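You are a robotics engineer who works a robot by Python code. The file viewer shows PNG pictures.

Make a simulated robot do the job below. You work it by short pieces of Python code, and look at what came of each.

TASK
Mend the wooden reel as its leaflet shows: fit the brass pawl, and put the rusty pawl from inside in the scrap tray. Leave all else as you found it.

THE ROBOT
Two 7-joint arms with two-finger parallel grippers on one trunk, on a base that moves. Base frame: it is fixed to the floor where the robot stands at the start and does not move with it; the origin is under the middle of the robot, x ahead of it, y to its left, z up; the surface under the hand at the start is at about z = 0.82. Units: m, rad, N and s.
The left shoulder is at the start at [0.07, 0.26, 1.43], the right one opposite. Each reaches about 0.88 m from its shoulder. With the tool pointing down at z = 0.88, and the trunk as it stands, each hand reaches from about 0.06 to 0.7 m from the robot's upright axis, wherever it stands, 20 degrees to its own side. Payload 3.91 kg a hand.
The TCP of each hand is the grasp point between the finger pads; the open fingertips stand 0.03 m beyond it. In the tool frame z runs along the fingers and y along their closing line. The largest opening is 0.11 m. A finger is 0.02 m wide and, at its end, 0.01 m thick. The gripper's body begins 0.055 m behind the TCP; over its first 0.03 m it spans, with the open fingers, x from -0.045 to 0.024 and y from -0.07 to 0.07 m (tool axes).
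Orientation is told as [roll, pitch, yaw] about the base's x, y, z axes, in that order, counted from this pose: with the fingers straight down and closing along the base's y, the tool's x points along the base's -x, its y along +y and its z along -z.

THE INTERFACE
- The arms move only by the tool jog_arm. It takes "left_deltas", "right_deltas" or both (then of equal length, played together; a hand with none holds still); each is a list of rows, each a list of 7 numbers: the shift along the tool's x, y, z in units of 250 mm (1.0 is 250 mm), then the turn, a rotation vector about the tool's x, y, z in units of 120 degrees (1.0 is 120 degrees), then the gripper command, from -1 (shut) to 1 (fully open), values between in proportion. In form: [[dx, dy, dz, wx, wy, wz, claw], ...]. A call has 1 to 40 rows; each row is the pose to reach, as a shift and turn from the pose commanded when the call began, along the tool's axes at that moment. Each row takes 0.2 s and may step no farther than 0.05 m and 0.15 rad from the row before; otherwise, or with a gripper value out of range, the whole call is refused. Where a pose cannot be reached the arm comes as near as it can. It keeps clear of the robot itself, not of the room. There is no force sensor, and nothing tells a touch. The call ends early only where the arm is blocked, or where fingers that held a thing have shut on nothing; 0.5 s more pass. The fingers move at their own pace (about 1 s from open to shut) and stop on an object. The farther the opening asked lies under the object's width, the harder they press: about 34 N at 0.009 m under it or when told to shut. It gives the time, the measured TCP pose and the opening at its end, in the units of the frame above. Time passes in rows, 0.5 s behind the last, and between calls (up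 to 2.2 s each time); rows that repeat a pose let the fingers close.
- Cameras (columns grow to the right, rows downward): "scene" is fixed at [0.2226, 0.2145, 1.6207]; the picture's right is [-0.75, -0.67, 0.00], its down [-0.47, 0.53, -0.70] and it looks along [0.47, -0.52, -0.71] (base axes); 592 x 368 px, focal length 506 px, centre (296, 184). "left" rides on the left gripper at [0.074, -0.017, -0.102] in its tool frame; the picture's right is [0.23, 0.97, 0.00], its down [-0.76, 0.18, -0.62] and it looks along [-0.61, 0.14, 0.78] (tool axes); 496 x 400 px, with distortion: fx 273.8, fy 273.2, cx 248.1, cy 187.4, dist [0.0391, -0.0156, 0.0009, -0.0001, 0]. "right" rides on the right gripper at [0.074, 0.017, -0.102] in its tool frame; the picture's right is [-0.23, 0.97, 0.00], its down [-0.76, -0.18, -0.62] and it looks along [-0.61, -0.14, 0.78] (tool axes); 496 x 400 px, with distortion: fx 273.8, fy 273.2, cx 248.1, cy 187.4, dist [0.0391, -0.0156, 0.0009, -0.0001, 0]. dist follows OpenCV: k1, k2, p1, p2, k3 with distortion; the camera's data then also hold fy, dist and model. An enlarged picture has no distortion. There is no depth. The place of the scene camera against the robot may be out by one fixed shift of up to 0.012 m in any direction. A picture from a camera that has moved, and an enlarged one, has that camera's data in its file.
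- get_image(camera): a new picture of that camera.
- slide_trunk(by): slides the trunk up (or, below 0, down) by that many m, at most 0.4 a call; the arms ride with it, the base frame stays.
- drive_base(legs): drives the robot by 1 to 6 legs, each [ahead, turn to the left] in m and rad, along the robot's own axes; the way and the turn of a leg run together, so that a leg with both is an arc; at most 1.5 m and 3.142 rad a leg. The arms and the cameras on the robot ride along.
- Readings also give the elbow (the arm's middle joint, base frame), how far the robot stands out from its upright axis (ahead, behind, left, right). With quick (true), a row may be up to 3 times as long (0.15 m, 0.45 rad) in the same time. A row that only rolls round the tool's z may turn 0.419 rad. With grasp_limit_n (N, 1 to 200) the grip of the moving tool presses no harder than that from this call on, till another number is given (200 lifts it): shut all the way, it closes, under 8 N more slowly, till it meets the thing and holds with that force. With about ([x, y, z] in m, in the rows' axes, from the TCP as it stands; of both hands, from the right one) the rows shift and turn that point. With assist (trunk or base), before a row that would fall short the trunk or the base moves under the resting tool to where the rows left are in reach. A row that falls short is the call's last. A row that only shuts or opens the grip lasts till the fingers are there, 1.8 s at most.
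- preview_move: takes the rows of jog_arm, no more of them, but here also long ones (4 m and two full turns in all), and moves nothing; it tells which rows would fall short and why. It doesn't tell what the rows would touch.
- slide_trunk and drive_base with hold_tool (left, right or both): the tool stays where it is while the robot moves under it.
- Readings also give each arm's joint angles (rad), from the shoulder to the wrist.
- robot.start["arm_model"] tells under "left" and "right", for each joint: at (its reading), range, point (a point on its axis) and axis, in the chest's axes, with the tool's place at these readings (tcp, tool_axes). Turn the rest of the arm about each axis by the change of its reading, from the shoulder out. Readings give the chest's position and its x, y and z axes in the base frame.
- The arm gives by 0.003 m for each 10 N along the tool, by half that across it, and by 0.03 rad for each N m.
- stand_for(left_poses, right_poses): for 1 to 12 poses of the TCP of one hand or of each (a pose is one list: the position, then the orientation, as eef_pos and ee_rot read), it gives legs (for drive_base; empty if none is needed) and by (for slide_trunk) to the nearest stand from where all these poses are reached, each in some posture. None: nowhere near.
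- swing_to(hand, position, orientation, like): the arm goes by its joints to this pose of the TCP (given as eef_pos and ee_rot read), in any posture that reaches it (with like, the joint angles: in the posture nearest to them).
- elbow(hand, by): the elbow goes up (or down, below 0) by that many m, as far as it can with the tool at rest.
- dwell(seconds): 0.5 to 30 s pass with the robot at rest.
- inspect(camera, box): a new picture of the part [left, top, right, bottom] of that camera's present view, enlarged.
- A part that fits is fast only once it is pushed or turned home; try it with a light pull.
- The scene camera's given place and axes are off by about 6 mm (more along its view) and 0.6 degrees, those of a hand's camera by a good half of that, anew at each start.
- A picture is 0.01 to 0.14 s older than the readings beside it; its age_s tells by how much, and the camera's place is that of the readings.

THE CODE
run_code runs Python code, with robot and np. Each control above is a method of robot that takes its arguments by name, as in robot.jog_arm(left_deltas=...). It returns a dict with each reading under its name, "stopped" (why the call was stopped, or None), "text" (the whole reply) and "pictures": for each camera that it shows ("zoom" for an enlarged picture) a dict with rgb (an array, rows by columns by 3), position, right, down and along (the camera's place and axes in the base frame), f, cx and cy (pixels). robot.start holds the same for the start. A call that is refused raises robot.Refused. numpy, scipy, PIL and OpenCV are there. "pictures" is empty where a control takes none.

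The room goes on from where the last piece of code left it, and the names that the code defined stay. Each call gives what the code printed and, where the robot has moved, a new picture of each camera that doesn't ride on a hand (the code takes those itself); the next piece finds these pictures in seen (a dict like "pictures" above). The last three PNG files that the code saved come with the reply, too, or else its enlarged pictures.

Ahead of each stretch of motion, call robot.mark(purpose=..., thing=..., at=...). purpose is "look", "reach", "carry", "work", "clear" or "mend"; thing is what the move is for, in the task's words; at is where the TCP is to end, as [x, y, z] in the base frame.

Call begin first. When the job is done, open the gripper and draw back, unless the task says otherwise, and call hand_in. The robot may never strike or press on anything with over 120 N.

Request:
begin()

```text
The code runs in /workdir/runs/start0.
time: 0.0
left_eef_pos: [0.4464, 0.0972, 0.9768]
left_ee_rot: [0.0, 0.001, 0.0]
left_width: 0.11
left_joint angles: [0.209, -0.086, -0.405, 1.766, 0.01, -1.993, 0.403]
left_elbow: [0.1772, 0.215, 1.0677]
right_eef_pos: [0.5361, -0.3378, 1.0339]
right_ee_rot: [0.0, 0.0, 0.001]
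right_width: 0.1102
right_joint angles: [1.276, 0.723, -1.517, 1.485, -1.408, -0.206, 2.311]
right_elbow: [0.3591, -0.4843, 1.3456]
trunk travel left (down, up): [-0.94, 0.0]
robot x, y, heading: [-0.0041, 0.0001, -0.0]
stands out: [0.606, 0.284, 0.323, 0.559]
chest position: [0.0007, -0.0001, 1.4296]
chest axes: [[1.0, 0.0, -0.0002], [0.0, 1.0, 0.0001], [0.0002, -0.0001, 1.0]]
at 0 s; pictures: scene
```

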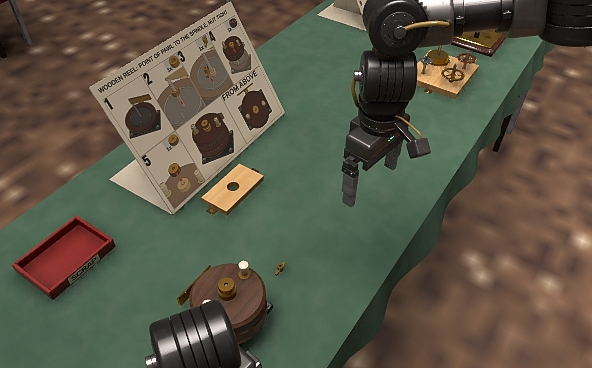

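```python
from PIL import Image
def save(p,name,scale=1):
    im=Image.fromarray(np.asarray(p['rgb']).astype(np.uint8))
    if scale!=1: im=im.resize((int(im.width*scale),int(im.height*scale)),Image.LANCZOS)
    im.save(name)
r=robot.inspect(camera='scene',box=[85,0,295,215])
print(r['text']); print({k:(v if k!='rgb' else v.shape) for k,v in r['pictures']['zoom'].items()})
save(r['pictures']['zoom'],'a.png',2)
r=robot.inspect(camera='scene',box=[160,240,310,350])
save(r['pictures']['zoom'],'b.png',2)
r=robot.get_image(camera='left')
save(r['pictures']['left'],'c.png',2)
print(robot.start.keys()); print(robot.start['arm_model'])
```

```text
1.71 times; it has an f, cx and cy of its own
{'position': array([0.2226, 0.2145, 1.6207]), 'right': array([-0.746 , -0.6659,  0.    ]), 'down': array([-0.4732,  0.5301, -0.7036]), 'along': array([ 0.4686, -0.5249, -0.7106]), 'f': 865.3, 'cx': 477.4, 'cy': 314.9, 'age_s': 0.048, 'rgb': (368, 592, 3)}
dict_keys(['stopped', 'text', 'time', 'left_eef_pos', 'left_ee_rot', 'left_width', 'left_joint angles', 'left_elbow', 'right_eef_pos', 'right_ee_rot', 'right_width', 'right_joint angles', 'right_elbow', 'trunk travel left (down, up)', 'robot x, y, heading', 'stands out', 'chest position', 'chest axes', 'pictures', 'arm_model'])
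{'left': {'at': [0.20926, -0.08587, -0.40404, 1.7668, 0.01117, -1.99282, 0.40247], 'range': [[-1.15192, 2.96706], [-0.40143, 2.56563], [-2.56563, 2.56563], [0.03491, 2.51327], [-1.46608, 1.46608], [-2.00713, 2.00713], [-3.00197, 3.00197]], 'point': [[0.0698, 0.188, 0.0001], [0.0698, 0.2604, 0.0], [0.0933, 0.2506, -0.1106], [0.1759, 0.2157, -0.3618], [0.3813, 0.1254, -0.2949], [0.4464, 0.0977, -0.2632], [0.4464, 0.0977, -0.3182]], 'axis': [[0.0, -1.0, 0.0001], [0.9781, 0.0, 0.208], [-0.2072, 0.0859, 0.9745], [-0.401, -0.9161, -0.0045], [-0.3771, 0.1606, 0.9121], [-0.3917, -0.9201, 0.0001], [-0.0002, 0.0001, 1.0]], 'slides': [False, False, False, False, False, False, False], 'tcp': [0.4464, 0.0977, -0.4532], 'tool_axes': [[-1.0, 0.0, -0.0002], [0.0, 1.0, -0.0001], [0.0002, -0.0001, -1.0]]}, 'right': {'at': [1.27618, 0.72204, -1.51721, 1.48528, -1.40831, -0.2063, 2.31116], 'range': [[-1.15192, 2.96706], [-0.40143, 2.56563], [-2.56563, 2.56563], [0.03491, 2.51327], [-1.46608, 1.46608], [-2.00713, 2.00713], [-3.00197, 3.00197]], 'point': [[0.0698, -0.1876, 0.0001], [0.0698, -0.2599, 0.0001], [0.1513, -0.335, -0.0246], [0.3616, -0.4868, -0.0866], [0.5459, -0.3491, -0.1297], [0.5352, -0.3373, -0.2056], [0.5352, -0.3373, -0.2606]], 'axis': [[0.0, -1.0, 0.0001], [-0.2902, -0.0001, -0.957], [0.7182, -0.6609, -0.2177], [0.2559, -0.0401, 0.9659], [0.6602, -0.7226, -0.2049], [0.7382, 0.6745, -0.0001], [0.0, -0.0001, -1.0]], 'slides': [False, False, False, False, False, False, False], 'tcp': [0.5352, -0.3373, -0.3956], 'tool_axes': [[-1.0, 0.0001, 0.0], [0.0001, 1.0, -0.0001], [0.0, -0.0001, -1.0]]}}
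at 0 s; pictures: a.png, b.png, c.png
```

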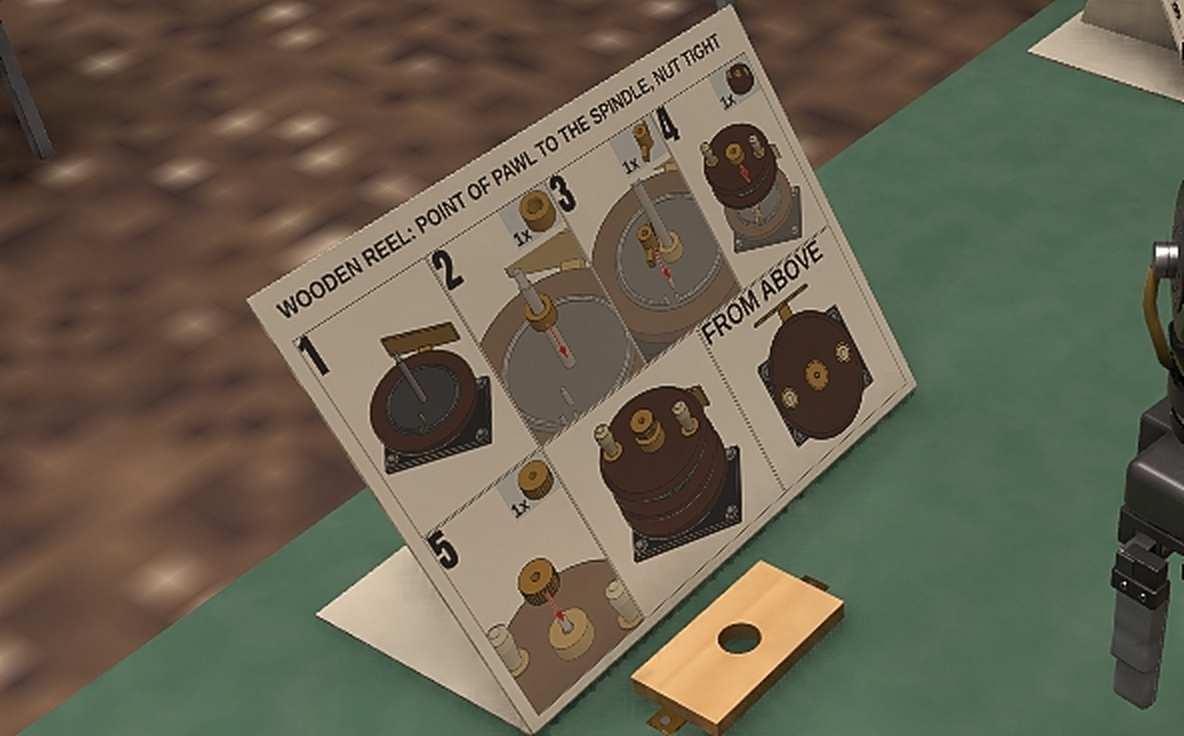

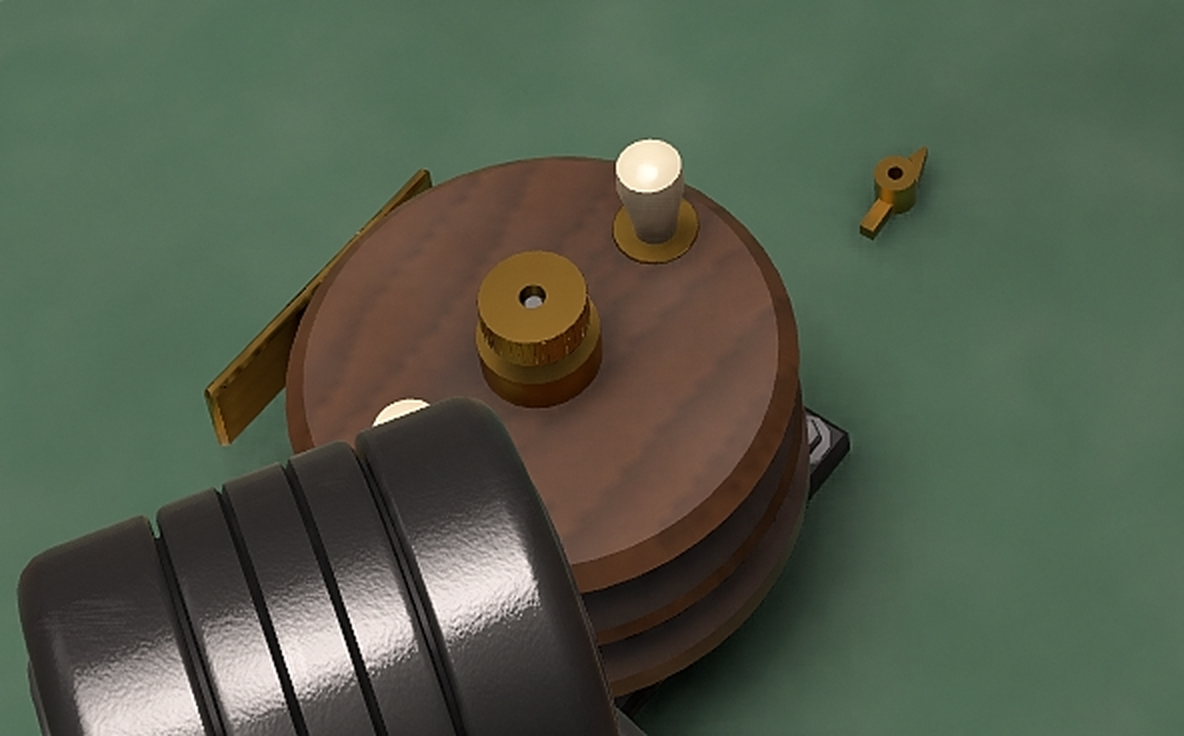

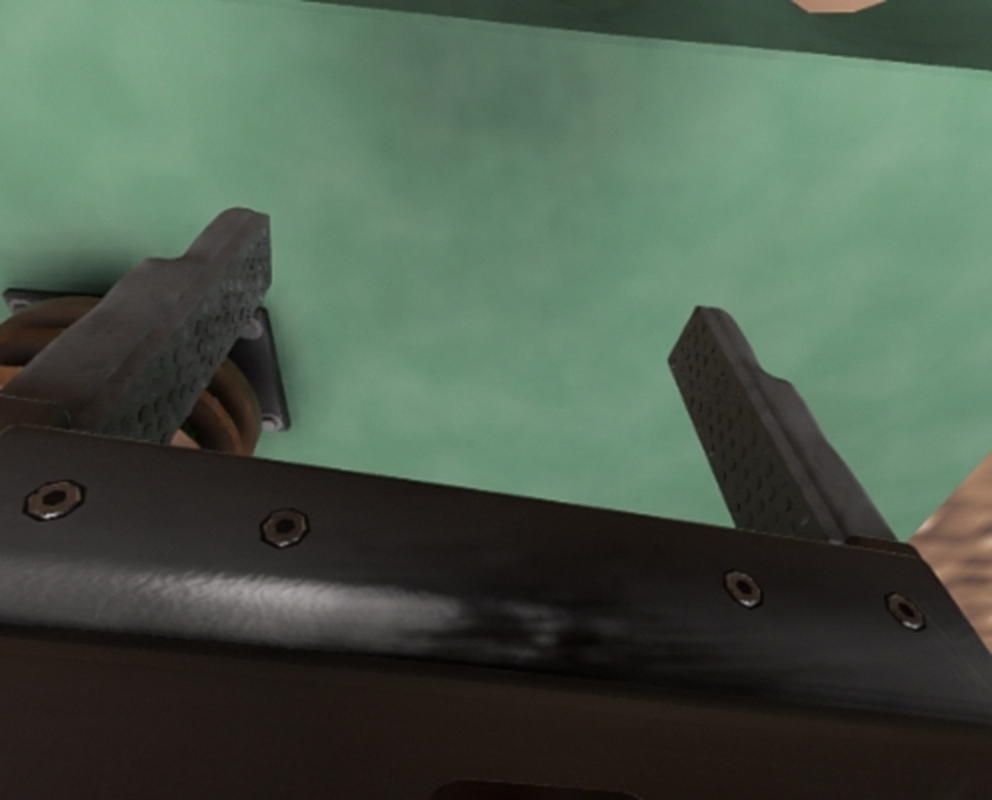

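```python
def zoom(cam,box,name=None,scale=2):
    r=robot.inspect(camera=cam,box=[float(b) for b in box])
    p=r['pictures']['zoom']
    if name: save(p,name,scale)
    return p
zoom('scene',[135,45,215,135],'a.png',2.5)
zoom('scene',[170,25,250,110],'b.png',2.5)
zoom('scene',[135,115,235,210],'c.png',2.5);
```

```text
at 0 s; pictures: a.png, b.png, c.png
```

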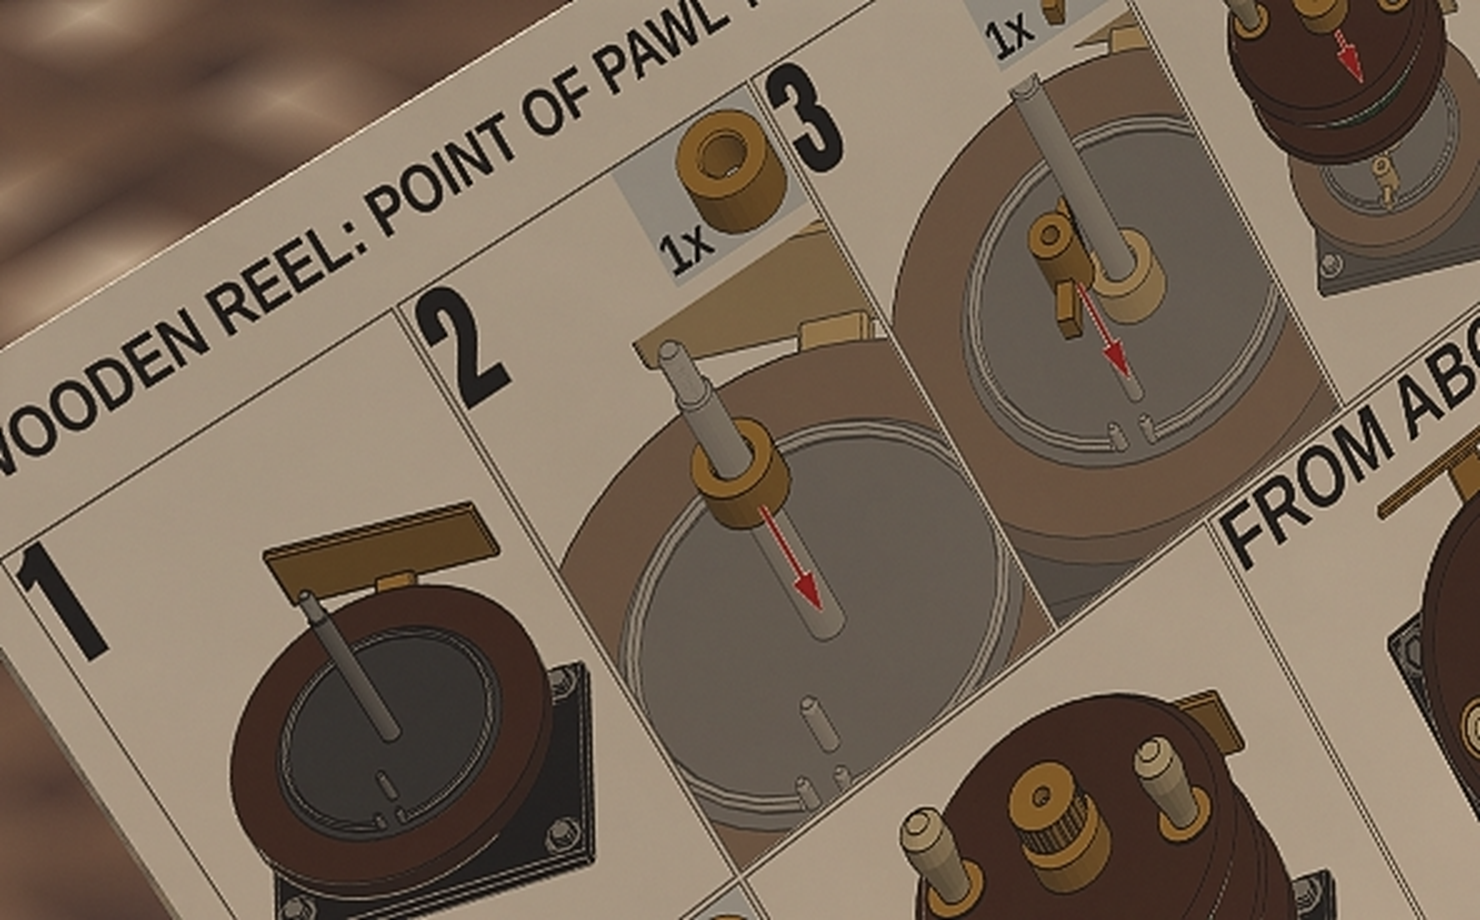

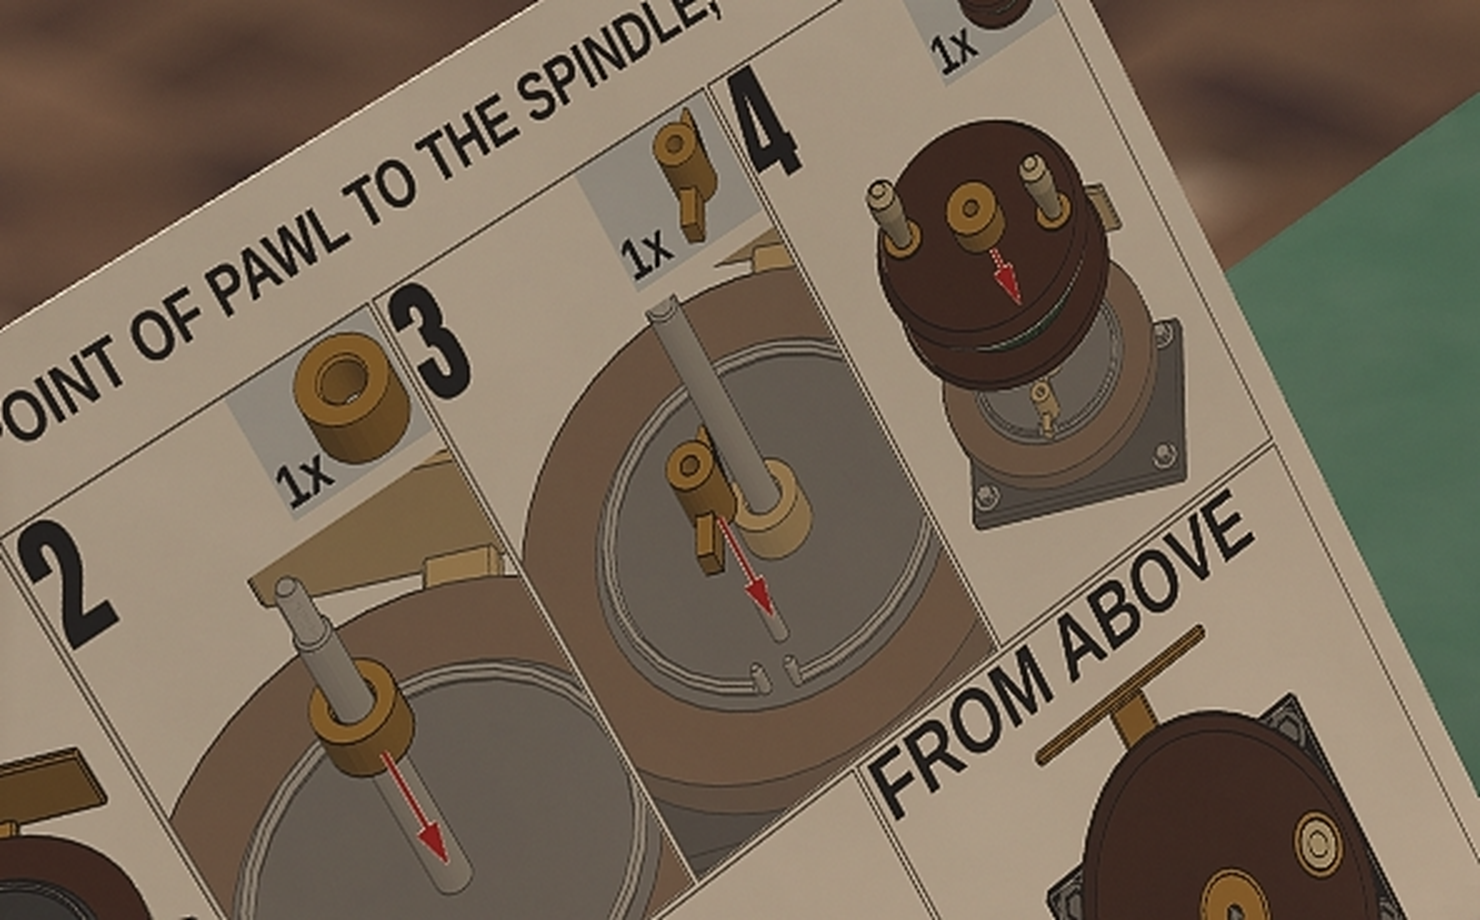

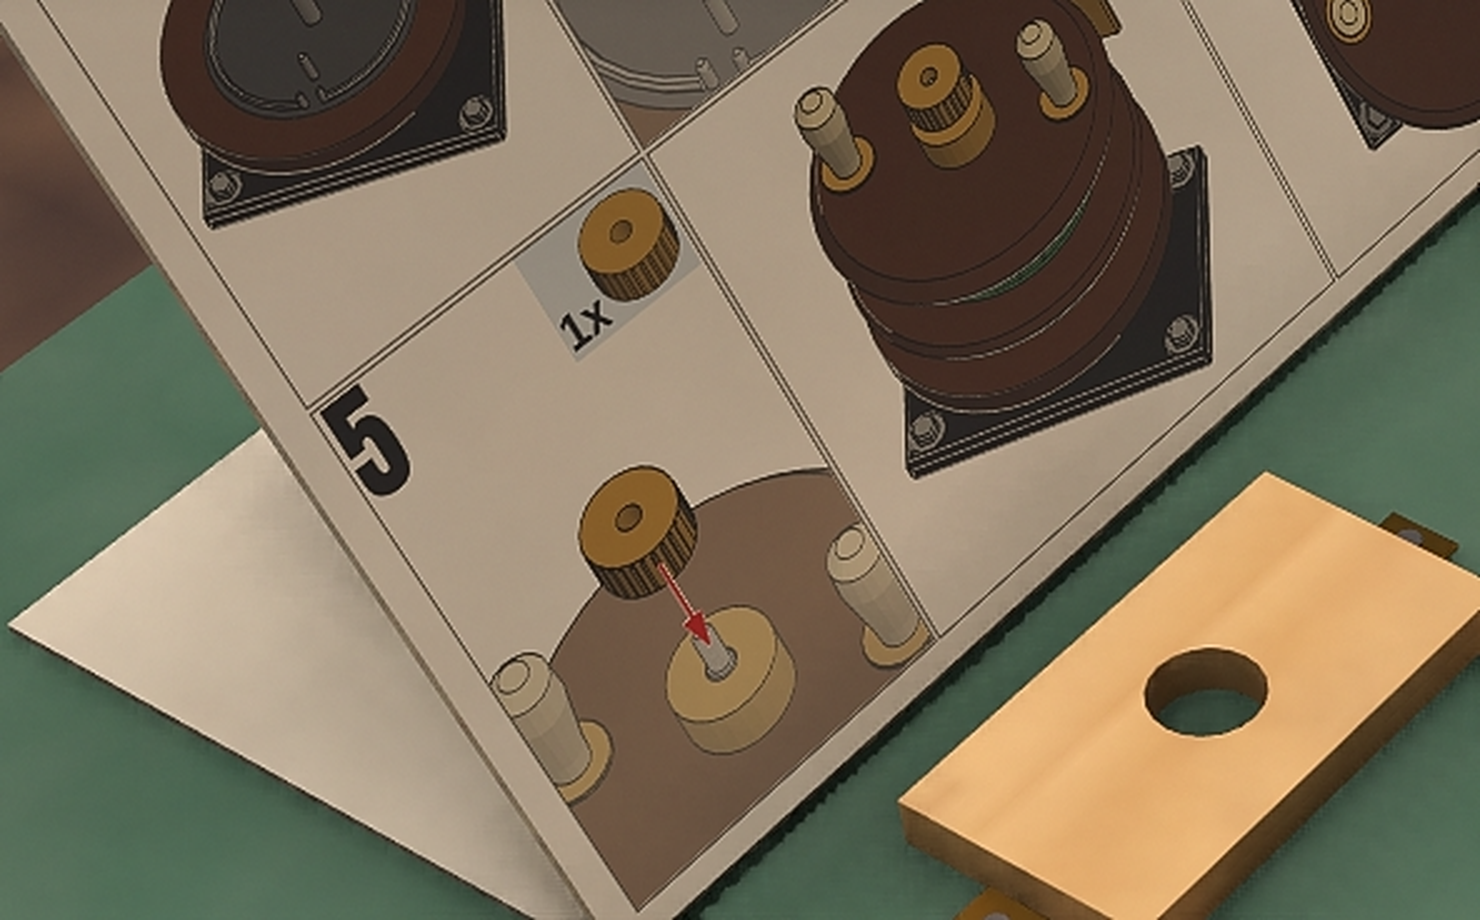

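```python
zoom('scene',[0,200,150,310],'a.png',2)
zoom('scene',[380,0,592,130],'b.png',2)
r=robot.get_image(camera='right')
save(r['pictures']['right'],'c.png',2)
print({k:(v if k!='rgb' else v.shape) for k,v in r['pictures']['right'].items()})
print(robot.start['text'])
```

```text
{'position': array([ 0.4613, -0.32  ,  1.1365]), 'right': array([2.272e-01, 9.738e-01, 9.000e-04]), 'down': array([ 0.762 , -0.1784,  0.6225]), 'along': array([ 0.6064, -0.1408, -0.7826]), 'f': 273.8, 'cx': 248.1, 'cy': 187.4, 'fy': 273.2, 'dist': array([ 0.0391, -0.0156,  0.0009, -0.0001,  0.    ]), 'model': 'radial', 'age_s': 0.027, 'rgb': (400, 496, 3)}
time: 0.0
left_eef_pos: [0.4464, 0.0972, 0.9768]
left_ee_rot: [0.0, 0.001, 0.0]
left_width: 0.11
left_joint angles: [0.209, -0.086, -0.405, 1.766, 0.01, -1.993, 0.403]
left_elbow: [0.1772, 0.215, 1.0677]
right_eef_pos: [0.5361, -0.3378, 1.0339]
right_ee_rot: [0.0, 0.0, 0.001]
right_width: 0.1102
right_joint angles: [1.276, 0.723, -1.517, 1.485, -1.408, -0.206, 2.311]
right_elbow: [0.3591, -0.4843, 1.3456]
trunk travel left (down, up): [-0.94, 0.0]
robot x, y, heading: [-0.0041, 0.0001, -0.0]
stands out: [0.606, 0.284, 0.323, 0.559]
chest position: [0.0007, -0.0001, 1.4296]
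chest axes: [[1.0, 0.0, -0.0002], [0.0, 1.0, 0.0001], [0.0002, -0.0001, 1.0]]
at 0 s; pictures: a.png, b.png, c.png
```

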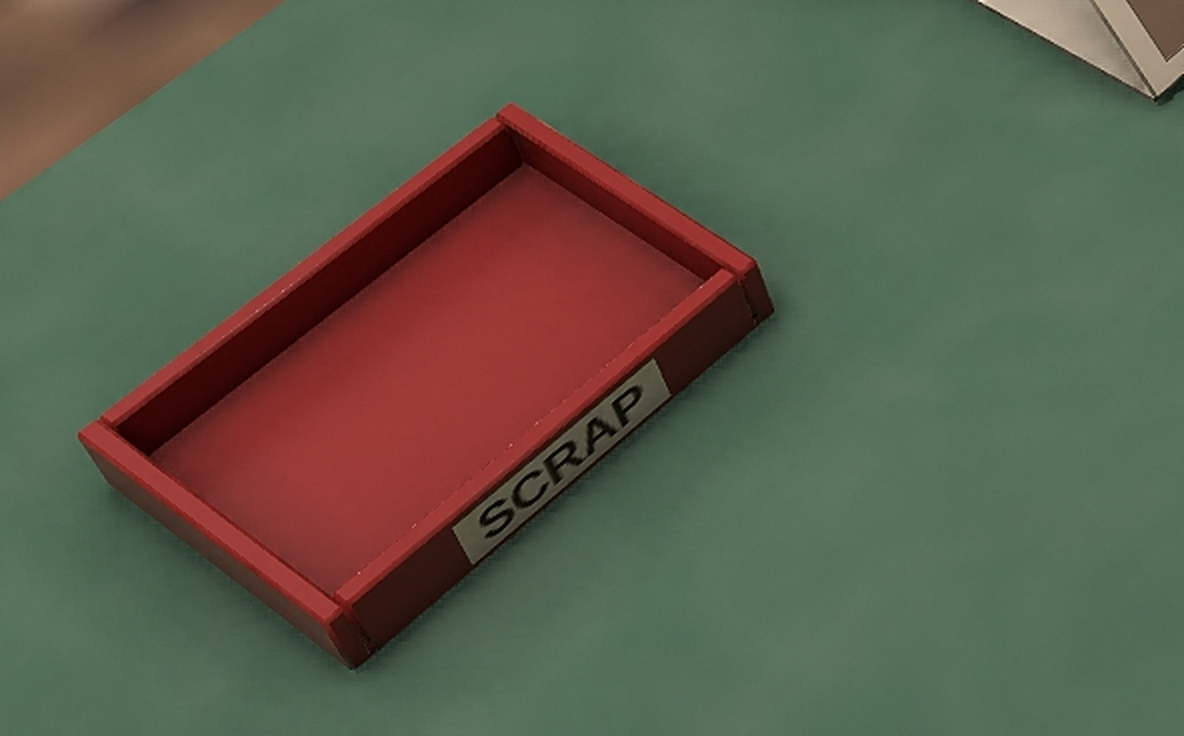

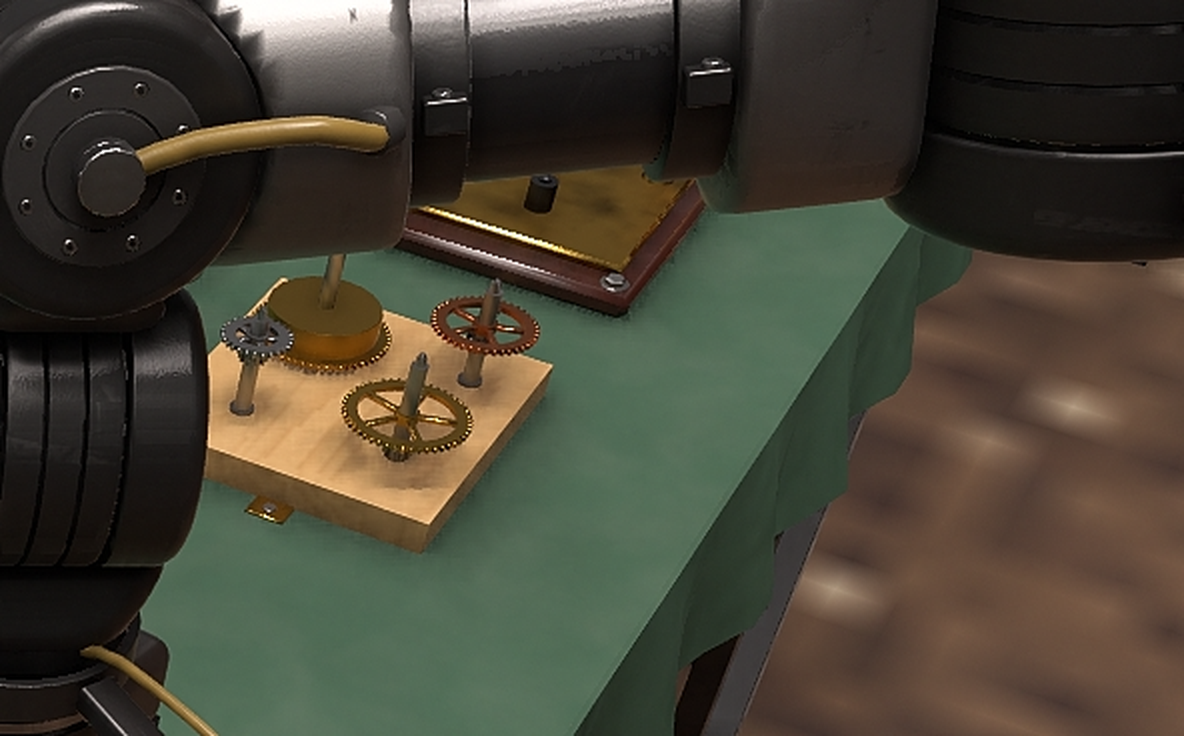

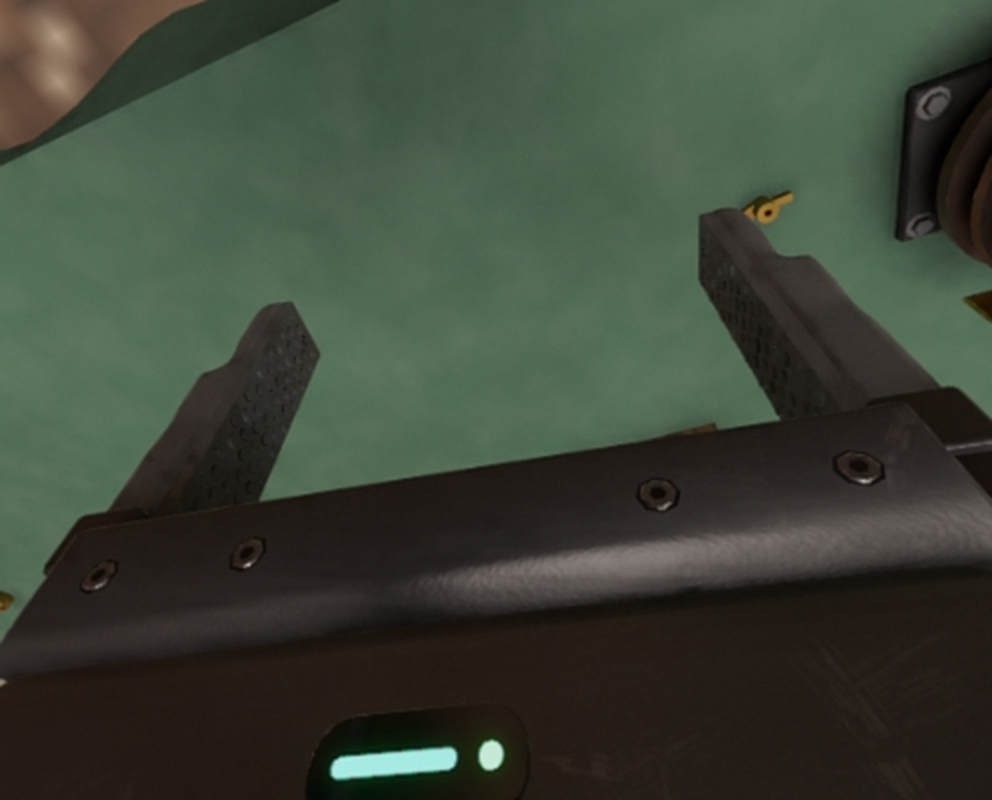

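```python
import cv2
from scipy.spatial.transform import Rotation as Rot
from scipy.optimize import least_squares
np.set_printoptions(precision=4,suppress=True,linewidth=150)
def ray(p,u,v):
    f=p['f']; fy=p.get('fy',f)
    if p.get('dist') is not None:
        K=np.array([[f,0,p['cx']],[0,fy,p['cy']],[0,0,1.]])
        x,y=cv2.undistortPoints(np.array([[[u,v]]],float),K,np.array(p['dist'],float))[0,0]
    else: x=(u-p['cx'])/f; y=(v-p['cy'])/fy
    d=np.array(p['along'])+x*np.array(p['right'])+y*np.array(p['down'])
    return np.array(p['position'],float),d/np.linalg.norm(d)
def onz(p,u,v,z):
    o,d=ray(p,u,v); return o+d*(z-o[2])/d[2]
def proj(p,X):
    X=np.atleast_2d(X)-np.array(p['position'])
    z=X@np.array(p['along']); x=X@np.array(p['right'])/z; y=X@np.array(p['down'])/z
    if p.get('dist') is not None:
        k1,k2,p1,p2,k3=p['dist']; r2=x*x+y*y; s=1+k1*r2+k2*r2*r2+k3*r2**3
        x,y=x*s+2*p1*x*y+p2*(r2+2*x*x), y*s+p1*(r2+2*y*y)+2*p2*x*y
    return np.stack([p['cx']+p['f']*x,p['cy']+p.get('fy',p['f'])*y],1)
def tri(*obs):
    A=np.zeros((3,3));b=np.zeros(3);R=[]
    for p,u,v in obs:
        o,d=ray(p,u,v);M=np.eye(3)-np.outer(d,d);A+=M;b+=M@o;R.append((o,M))
    X=np.linalg.solve(A,b)
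    return X,[round(float(np.linalg.norm(M@(X-o))),4) for o,M in R]
S0=robot.get_image(camera='scene')['pictures']['scene']
Z1=zoom('scene',[195,245,295,330],'a.png',2)
ZR1=zoom('right',[350,20,496,150],'b.png',2)
ZL1=zoom('left',[0,120,160,240],'c.png',2)
for p in (Z1,ZR1,ZL1): print({k:(v if k!='rgb' else v.shape) for k,v in p.items()})
for n,(u,v,z) in dict(pawl=(280,268,0.825),nut=(227,284,0.90),hole=(233,186,0.835),tray=(65,258,0.825),leafL=(173,214,0.82),leafR=(285,112,0.82)).items(): print(n,onz(S0,u,v,z))
```

```text
{'position': array([0.2226, 0.2145, 1.6207]), 'right': array([-0.746 , -0.6659,  0.    ]), 'down': array([-0.4732,  0.5301, -0.7036]), 'along': array([ 0.4686, -0.5249, -0.7106]), 'f': 2188.7, 'cx': 516.8, 'cy': -264.1, 'age_s': 0.048, 'rgb': (368, 592, 3)}
{'position': array([ 0.4613, -0.32  ,  1.1365]), 'right': array([0.2272, 0.9738, 0.0009]), 'down': array([ 0.762 , -0.1784,  0.6225]), 'along': array([ 0.6064, -0.1408, -0.7826]), 'f': 839.8, 'cx': -278.7, 'cy': 507.4, 'age_s': 0.027, 'rgb': (394, 496, 3)}
{'position': array([0.3737, 0.0801, 1.0789]), 'right': array([-0.2276,  0.9737, -0.0003]), 'down': array([0.7612, 0.1781, 0.6236]), 'along': array([ 0.6073,  0.1416, -0.7817]), 'f': 874.3, 'cx': 775.8, 'cy': 220.6, 'age_s': 0.04, 'rgb': (394, 496, 3)}
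pawl [ 0.6203 -0.1852  0.825 ]
nut [ 0.627  -0.0646  0.9   ]
hole [ 0.839  -0.2699  0.835 ]
tray [0.9465 0.0746 0.825 ]
leafL [ 0.8846 -0.1382  0.82  ]
leafR [ 0.947  -0.5541  0.82  ]
at 0 s; pictures: a.png, b.png, c.png
```

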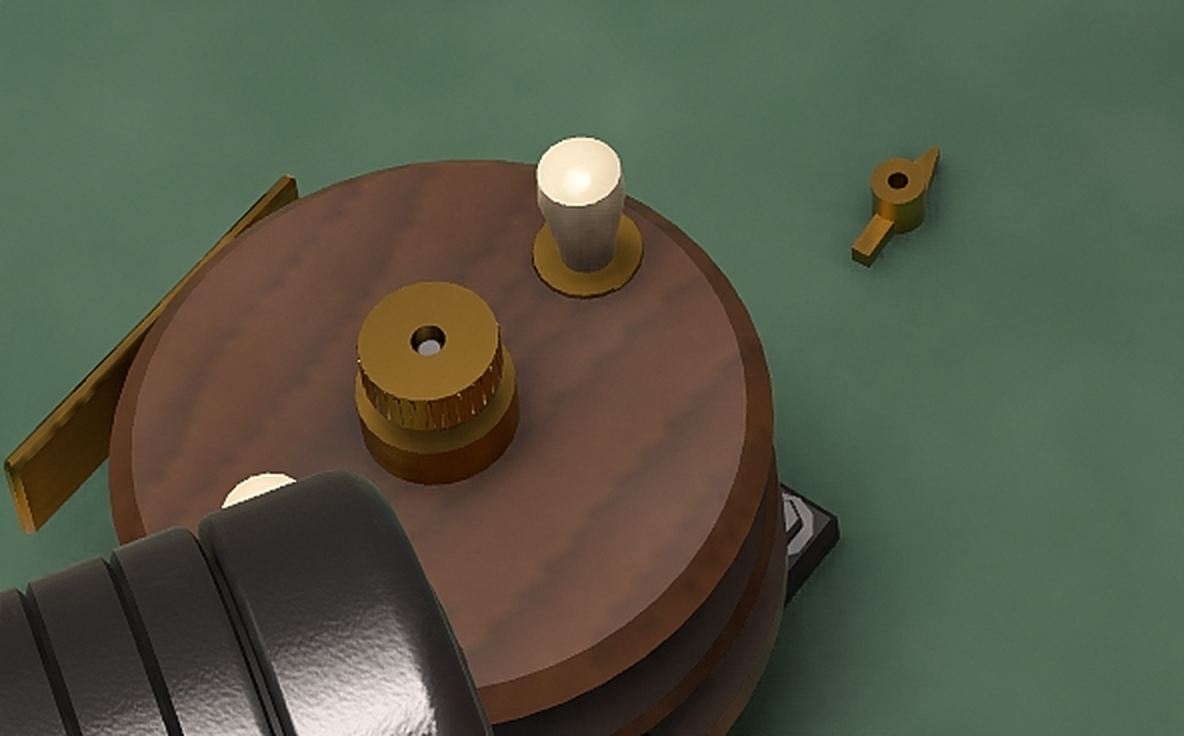

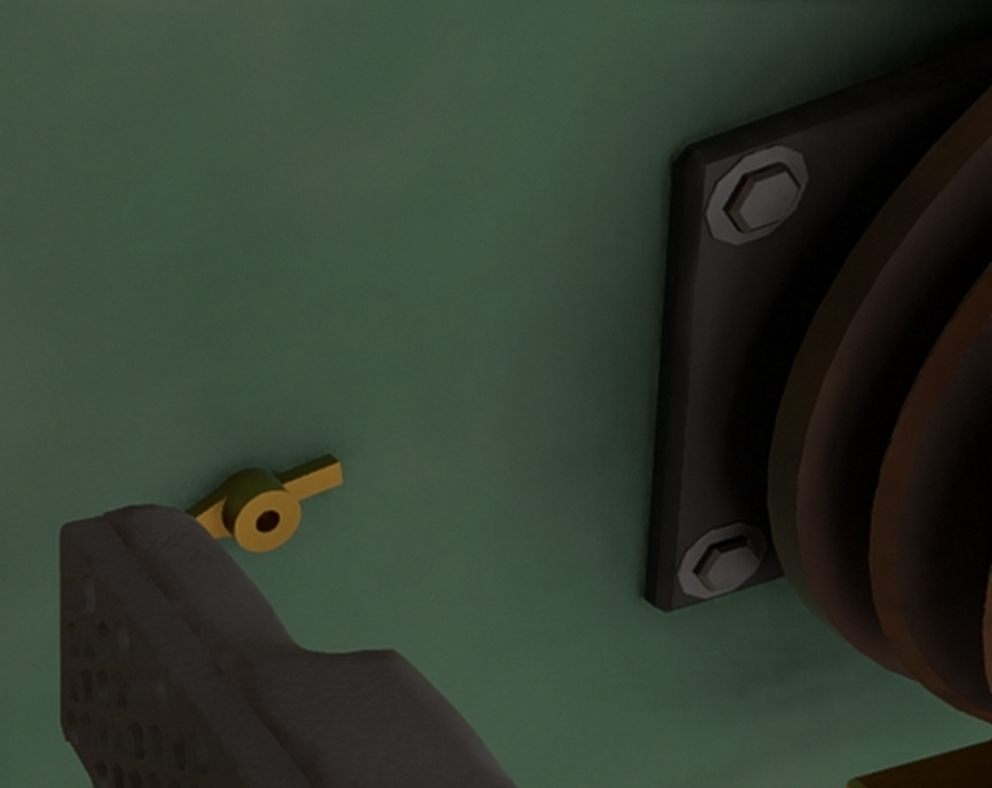

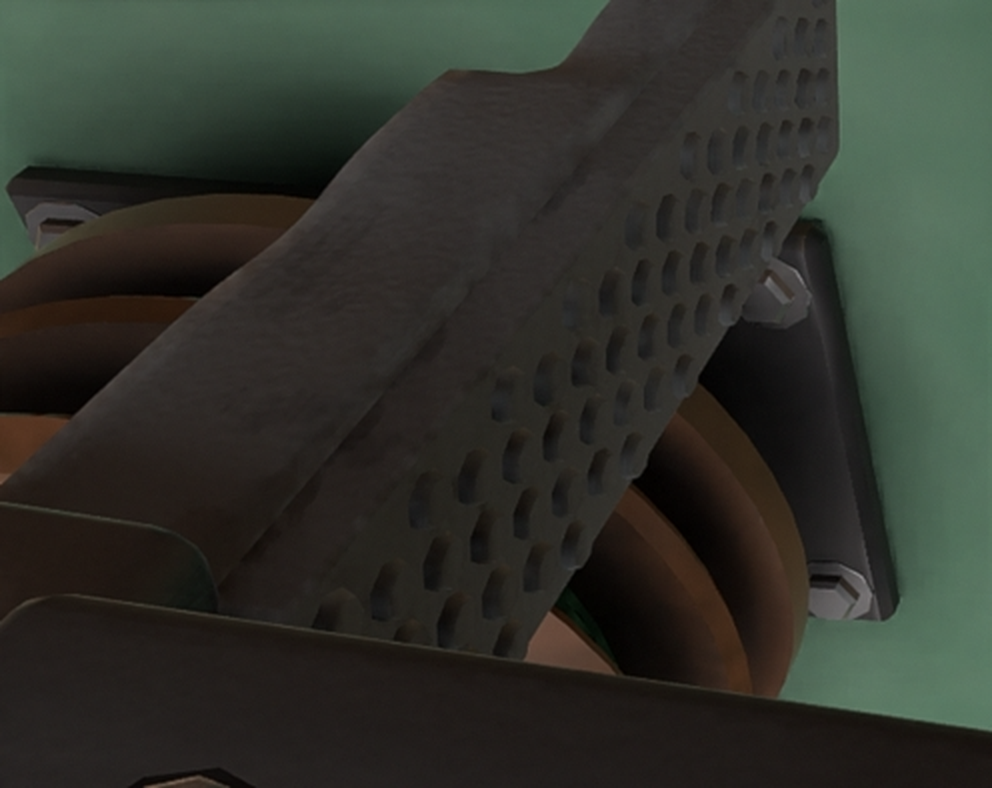

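```python
print('pawl hole',tri((Z1,898/2,180/2),(ZR1,267/2,521/2)))
print('tail end top',tri((Z1,860/2,251/2),(ZR1,341/2,472/2)))
print('plate corner',tri((Z1,836/2,519/2),(ZR1,695/2,155/2),(ZL1,10/2,187/2)))
for z in (0.828,):
  print('R bolts',onz(ZR1,768/2,198/2,z+.004),onz(ZR1,730/2,565/2,z+.004))
  print('L bolts',onz(ZL1,770/2,296/2,z+.004),onz(ZL1,828/2,598/2,z+.004),onz(ZL1,62/2,235/2,z+.004))
for z in (0.88,0.89,0.9,0.91,0.92,0.93):
    c=onz(Z1,428/2,339/2,z); print(z,c,np.linalg.norm(onz(Z1,357/2,341/2,z)-onz(Z1,499/2,339/2,z)), onz(Z1,580/2,171/2,z), onz(Z1,262/2,508/2,z))
for z in (0.87,0.88,0.89):
    print(z,onz(Z1,132/2,430/2,z),onz(Z1,746/2,410/2,z),onz(Z1,440/2,420/2,z))
print(onz(Z1,872/2,181/2,.835),onz(Z1,924/2,181/2,.835),onz(Z1,938/2,150/2,.83),onz(Z1,860/2,251/2,.83))
```

```text
pawl hole (array([ 0.6247, -0.1919,  0.8196]), [0.0011, 0.0011])
tail end top (array([ 0.6212, -0.1757,  0.813 ]), [0.0013, 0.0013])
plate corner (array([ 0.5726, -0.1261,  0.8267]), [0.008, 0.0036, 0.0065])
R bolts [ 0.5778 -0.1194  0.832 ] [ 0.6463 -0.1103  0.832 ]
L bolts [ 0.565  -0.0113  0.832 ] [ 0.6356 -0.0034  0.832 ] [ 0.5791 -0.1246  0.832 ]
0.88 [ 0.6392 -0.0711  0.88  ] 0.028220471225453847 [ 0.6459 -0.1196  0.88  ] [ 0.6348 -0.0237  0.88  ]
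0.89 [ 0.6336 -0.0673  0.89  ] 0.02783947390905785 [ 0.6402 -0.1151  0.89  ] [ 0.6292 -0.0204  0.89  ]
0.9 [ 0.6279 -0.0634  0.9   ] 0.027458476592661814 [ 0.6345 -0.1106  0.9   ] [ 0.6236 -0.0172  0.9   ]
0.91 [ 0.6223 -0.0595  0.91  ] 0.027077479276265862 [ 0.6287 -0.1061  0.91  ] [ 0.6181 -0.014   0.91  ]
0.92 [ 0.6167 -0.0557  0.92  ] 0.026696481959869903 [ 0.623  -0.1016  0.92  ] [ 0.6125 -0.0108  0.92  ]
0.93 [ 0.6111 -0.0518  0.93  ] 0.026315484643473785 [ 0.6173 -0.0971  0.93  ] [ 0.6069 -0.0076  0.93  ]
0.87 [ 0.6729 -0.0214  0.87  ] [ 0.5853 -0.1058  0.87  ] [ 0.6291 -0.0637  0.87  ]
0.88 [ 0.6669 -0.0183  0.88  ] [ 0.5805 -0.1015  0.88  ] [ 0.6236 -0.06    0.88  ]
0.89 [ 0.6609 -0.0151  0.89  ] [ 0.5756 -0.0973  0.89  ] [ 0.6182 -0.0562  0.89  ]
[ 0.6223 -0.1804  0.835 ] [ 0.6138 -0.1879  0.835 ] [ 0.6197 -0.1986  0.83  ] [ 0.6142 -0.1678  0.83  ]
at 0 s; pictures: none, as the robot has not moved
```

```python
Ze=zoom('scene',[280,150,520,368],'a.png',2)
for uv in [(329,366),(385,283),(440,200),(480,135),(538,42)]: print(onz(S0,*uv,0.815))
L0=robot.get_image(camera='left')['pictures']['left']; R0=robot.get_image(camera='right')['pictures']['right']
print(onz(L0,310/2,2/2,.82),onz(L0,990/2,70/2,.82),onz(R0,0,165/2,.82),onz(R0,340/2,1,.82))
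Zt=zoom('scene',[0,200,150,310])
for uv in [(80,435),(510,103),(757,262),(332,620)]: print('tray',onz(Zt,uv[0]/2,uv[1]/2,0.845))
print(onz(Zt,355/2,668/2,0.815),onz(Zt,775/2,312/2,0.815))
for kw in [dict(right_poses=[[0.61,-0.06,0.93,0,0,0],[0.62,-0.19,0.85,0,0,1.57],[0.94,0.05,0.87,0,0,0]]),
           dict(left_poses=[[0.61,-0.06,0.93,0,0,0],[0.62,-0.19,0.85,0,0,-1.57],[0.94,0.07,0.87,0,0,0]]),
           dict(left_poses=[[0.61,-0.06,0.93,0,0,0],[0.62,-0.19,0.85,0,0,-1.57],[0.92,0.07,0.87,0,-0.6,0]]),
           dict(right_poses=[[0.61,-0.06,0.93,0,0,0],[0.62,-0.19,0.85,0,0,-1.57],[0.92,0.04,0.87,0,-0.6,0.4]])]:
    print(robot.stand_for(**kw)['text'])
```

```text
[ 0.4312 -0.101   0.815 ]
[ 0.4549 -0.2967  0.815 ]
[ 0.4877 -0.5527  0.815 ]
[ 0.5273 -0.8123  0.815 ]
[ 0.6065 -1.3446  0.815 ]
[0.4108 0.0146 0.82  ] [0.3716 0.2883 0.82  ] [ 0.4981 -0.6113  0.82  ] [ 0.4692 -0.3975  0.82  ]
tray [0.9876 0.1525 0.845 ]
tray [1.0078 0.0063 0.845 ]
tray [ 0.8993 -0.0083  0.845 ]
tray [0.8801 0.1367 0.845 ]
[0.8868 0.1374 0.815 ] [ 0.9052 -0.0096  0.815 ]
legs: [[0.375, 0.0], [0.0, 0.262]]
by: -0.1
legs: [[0.0, -0.244], [0.3092, 0.0], [0.0, -0.017]]
by: -0.2
legs: [[0.0, -0.38], [0.4039, 0.0], [0.0, 0.38]]
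by: 0.0
legs: [[0.15, 0.0], [0.0, 0.524]]
by: -0.2
at 0 s; pictures: scene, a.png
```

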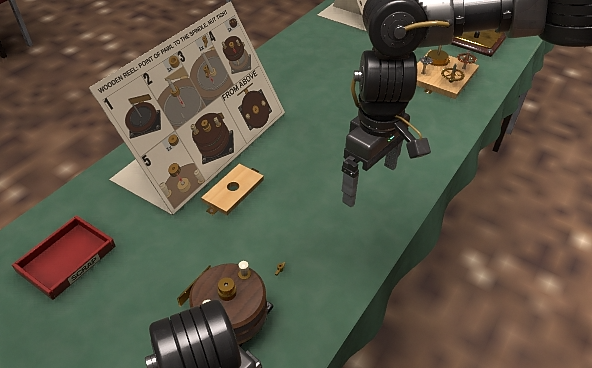

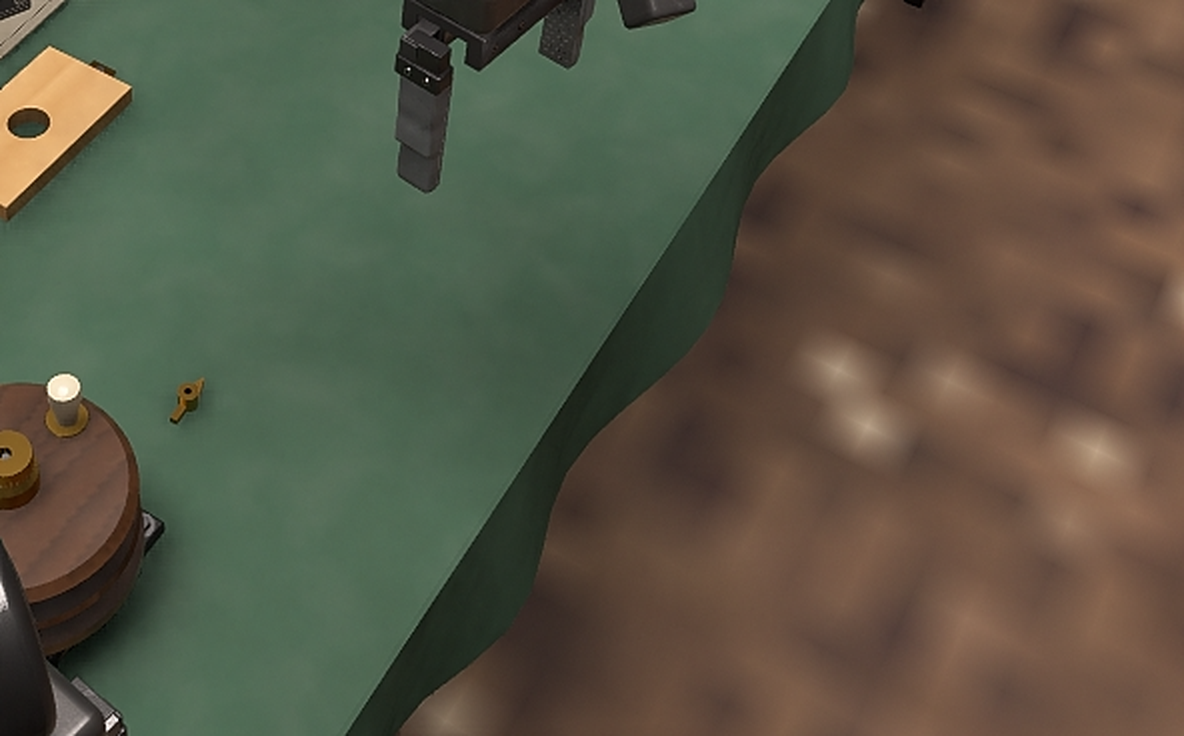

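```python
AM=robot.start['arm_model']
RD=np.diag([-1.,1,-1])
def Rof(rpy): return Rot.from_euler('xyz',rpy).as_matrix()@RD
def rpyof(R): return Rot.from_matrix(R@RD).as_euler('xyz')
def fk(h,q):
    m=AM[h]; R=np.eye(3); t=np.zeros(3); pts=[]
    for i in range(7):
        p=np.array(m['point'][i]); a=np.array(m['axis'][i]); a=a/np.linalg.norm(a)
        pts.append(R@p+t)
        Ri=Rot.from_rotvec(a*(q[i]-m['at'][i])).as_matrix()
        t=t+R@(p-Ri@p); R=R@Ri
    return R@np.array(m['tcp'])+t, R@np.array(m['tool_axes']).T, np.array(pts)
def ik(h,pos,rpy,chest,q0,w=1e-3):
    Rc=Rot.from_euler('z',chest[3]).as_matrix(); c=np.array(chest[:3])
    P=Rc.T@(np.array(pos)-c); Rt=Rc.T@Rof(rpy); rg=np.array(AM[h]['range'])
    q0=np.clip(q0,rg[:,0]+.051,rg[:,1]-.051)
    def f(q):
        p,R,_=fk(h,q); return np.r_[p-P,0.3*Rot.from_matrix(R@Rt.T).as_rotvec(),w*(q-q0)]
    s=least_squares(f,q0,bounds=(rg[:,0]+.05,rg[:,1]-.05))
    return s.x,np.linalg.norm(s.fun[:6]),Rc@fk(h,s.x)[2][3]+c
print('table left end',onz(L0,918/2,532/2,.82),onz(L0,990/2,455/2,.82))
for chest in [(0.15,0,1.28,0),(0.16,-0.012,1.30,-0.15),(0.18,-0.012,1.33,-0.15)]:
    print(chest)
    q=np.array(AM['left']['at'])
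    for n,pos,rpy in [('pin',[.58,-.065,.885],[0,0,.13]),('pinup',[.58,-.065,.97],[0,0,.13]),('tray',[.915,.10,.86],[0,-.5,-.2]),('pawl',[.62,-.19,.85],[0,0,-1.4])]:
        q,e,el=ik('left',pos,rpy,chest,q); print(' L',n,q.round(2),round(e,4),el)
    q=np.array(AM['right']['at'])
    for n,pos,rpy in [('nut',[.61,-.06,.94],[0,0,0]),('up',[.61,-.06,1.03],[0,0,1.57]),('table',[.55,-.3,.85],[0,0,1.57])]:
        q,e,el=ik('right',pos,rpy,chest,q); print(' R',n,q.round(2),round(e,4),el)
```

```text
table left end [0.6512 0.4763 0.82  ] [0.5662 0.4638 0.82  ]
(0.15, 0, 1.28, 0)
 L pin [ 0.35 -0.3  -0.68  1.56  0.   -1.96  0.86] 0.0265 [0.363 0.131 0.953]
 L pinup [ 0.39 -0.33 -0.67  1.62 -0.   -1.96  0.86] 0.0841 [0.3763 0.119  0.9643]
 L tray [ 0.91 -0.1  -0.32  0.63 -0.25 -1.01  0.38] 0.0 [0.5349 0.2124 1.0736]
 L pawl [ 0.45 -0.35 -0.93  1.33  0.37 -1.8  -0.78] 0.0707 [0.3871 0.1066 0.9758]
 R nut [ 1.45  0.18 -1.69  1.63 -1.42 -0.08  2.95] 0.0345 [ 0.5944 -0.2971  1.2308]
 R up [ 1.71  0.17 -1.71  1.86 -1.42  0.1   1.69] 0.0 [ 0.5948 -0.2927  1.3296]
 R table [ 1.38  0.79 -1.97  2.03 -1.14 -0.35  1.19] 0.0 [ 0.5003 -0.5072  1.2144]
(0.16, -0.012, 1.3, -0.15)
 L pin [ 0.24 -0.16 -0.6   1.74 -0.   -1.96  0.9 ] 0.0303 [0.3665 0.1402 0.9458]
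 L pinup [ 0.26 -0.18 -0.59  1.85 -0.   -1.96  0.9 ] 0.0895 [0.3727 0.1342 0.9493]
 L tray [ 0.7   0.08 -0.19  0.99 -0.34 -1.15  0.45] 0.0 [0.5349 0.2188 1.0305]
 L pawl [ 0.47 -0.35 -0.76  1.23  0.32 -1.79 -0.75] 0.0133 [0.421  0.0599 0.9999]
 R nut [ 1.43 -0.05 -1.72  1.5  -1.42 -0.12  2.95] 0.0108 [ 0.5653 -0.2863  1.2416]
 R up [ 1.69 -0.05 -1.75  1.68 -1.38  0.1   1.57] 0.0 [ 0.5678 -0.2879  1.3382]
 R table [ 1.39  0.55 -2.02  1.89 -1.09 -0.31  1.15] 0.0 [ 0.4906 -0.4991  1.225 ]
(0.18, -0.012, 1.33, -0.15)
 L pin [ 0.19 -0.14 -0.63  1.74  0.   -1.96  0.93] 0.0124 [0.3721 0.1486 0.97  ]
 L pinup [ 0.2  -0.15 -0.63  1.87 -0.   -1.96  0.93] 0.0726 [0.3752 0.1452 0.9716]
 L tray [ 0.64  0.1  -0.25  1.02 -0.35 -1.1   0.5 ] 0.0 [0.539  0.2281 1.0452]
 L pawl [ 0.41 -0.35 -0.72  1.2   0.09 -1.72 -0.55] 0.009 [0.4247 0.0632 1.0203]
 R nut [ 1.34 -0.04 -1.71  1.52 -1.42 -0.2   2.95] 0.014 [ 0.5788 -0.2899  1.2398]
 R up [ 1.59 -0.04 -1.73  1.73 -1.41 -0.    1.62] 0.0 [ 0.5897 -0.2904  1.334 ]
 R table [ 1.29  0.56 -2.    1.87 -1.08 -0.39  1.12] 0.0 [ 0.4989 -0.5025  1.2251]
at 0 s; pictures: none, as the robot has not moved
```

```python
def ikm(h,pos,rpy,chest,q0,m=.02):
    # IK that also keeps joints away from their limits
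    Rc=Rot.from_euler('z',chest[3]).as_matrix(); c=np.array(chest[:3])
    P=Rc.T@(np.array(pos)-c); Rt=Rc.T@Rof(rpy); rg=np.array(AM[h]['range'])
    q0=np.clip(q0,rg[:,0]+m+.001,rg[:,1]-m-.001)
    def f(q):
        p,R,_=fk(h,q); mg=np.minimum(q-rg[:,0],rg[:,1]-q)
        return np.r_[p-P,0.3*Rot.from_matrix(R@Rt.T).as_rotvec(),0.004*np.maximum(0,0.6-mg)]
    s=least_squares(f,q0,bounds=(rg[:,0]+m,rg[:,1]-m),max_nfev=40)
    q=s.x
    return q,np.linalg.norm(s.fun[:6]),Rc@fk(h,q)[2][3]+c,np.minimum(q-rg[:,0],rg[:,1]-q).min()
import time
t0=time.time()
for chest in [(0.15,0,1.28,0),(0.16,0,1.33,0),(0.2,0,1.36,0)]:
    print(chest)
    for n,pos,rpy in [('pin',[.58,-.065,.885],[0,0,.13]),('pinup',[.58,-.065,.97],[0,0,.13]),('tray',[.915,.10,.86],[0,-.6,-.2]),('pawl',[.62,-.19,.85],[0,0,-1.4])]:
      for q0 in ([1.2,0.2,-1.6,1.5,1.3,-.2,2.0],[1.2,0.2,-1.6,1.5,-1.3,-.2,2.0]):
        q,e,el,mg=ikm('left',pos,rpy,chest,np.array(q0))
        if e<0.01: print(' L',n,q.round(2),round(e,4),el,round(mg,2))
print(time.time()-t0)
```

```text
(0.15, 0, 1.28, 0)
 L tray [ 1.13  0.07 -1.24  0.62 -0.67 -0.52  1.46] 0.0 [0.568  0.2558 1.1285] 0.47
 L tray [ 1.13  0.07 -1.24  0.61 -0.67 -0.51  1.46] 0.0 [0.5681 0.2557 1.1288] 0.47
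(0.16, 0, 1.33, 0)
 L pin [ 0.37 -0.22 -0.89  1.51  0.44 -1.95  0.62] 0.0 [0.3806 0.1536 0.9983] 0.06
 L tray [ 1.03  0.01 -1.12  0.49 -0.52 -0.51  1.23] 0.0001 [0.562  0.2376 1.1475] 0.42
 L tray [ 0.95  0.   -0.83  0.54 -0.44 -0.65  0.94] 0.0 [0.5495 0.2384 1.1263] 0.4
(0.2, 0, 1.36, 0)
 L pin [ 0.28 -0.18 -0.95  1.56  0.41 -1.89  0.7 ] 0.0 [0.3898 0.1666 1.0122] 0.11
 L tray [ 0.99  0.12 -1.35  0.75 -0.52 -0.54  1.51] 0.0 [0.591  0.2768 1.1581] 0.52
 L tray [ 0.99  0.12 -1.35  0.75 -0.52 -0.54  1.51] 0.0 [0.591  0.2768 1.1581] 0.52
0.8229701519012451
at 0 s; pictures: none, as the robot has not moved
```

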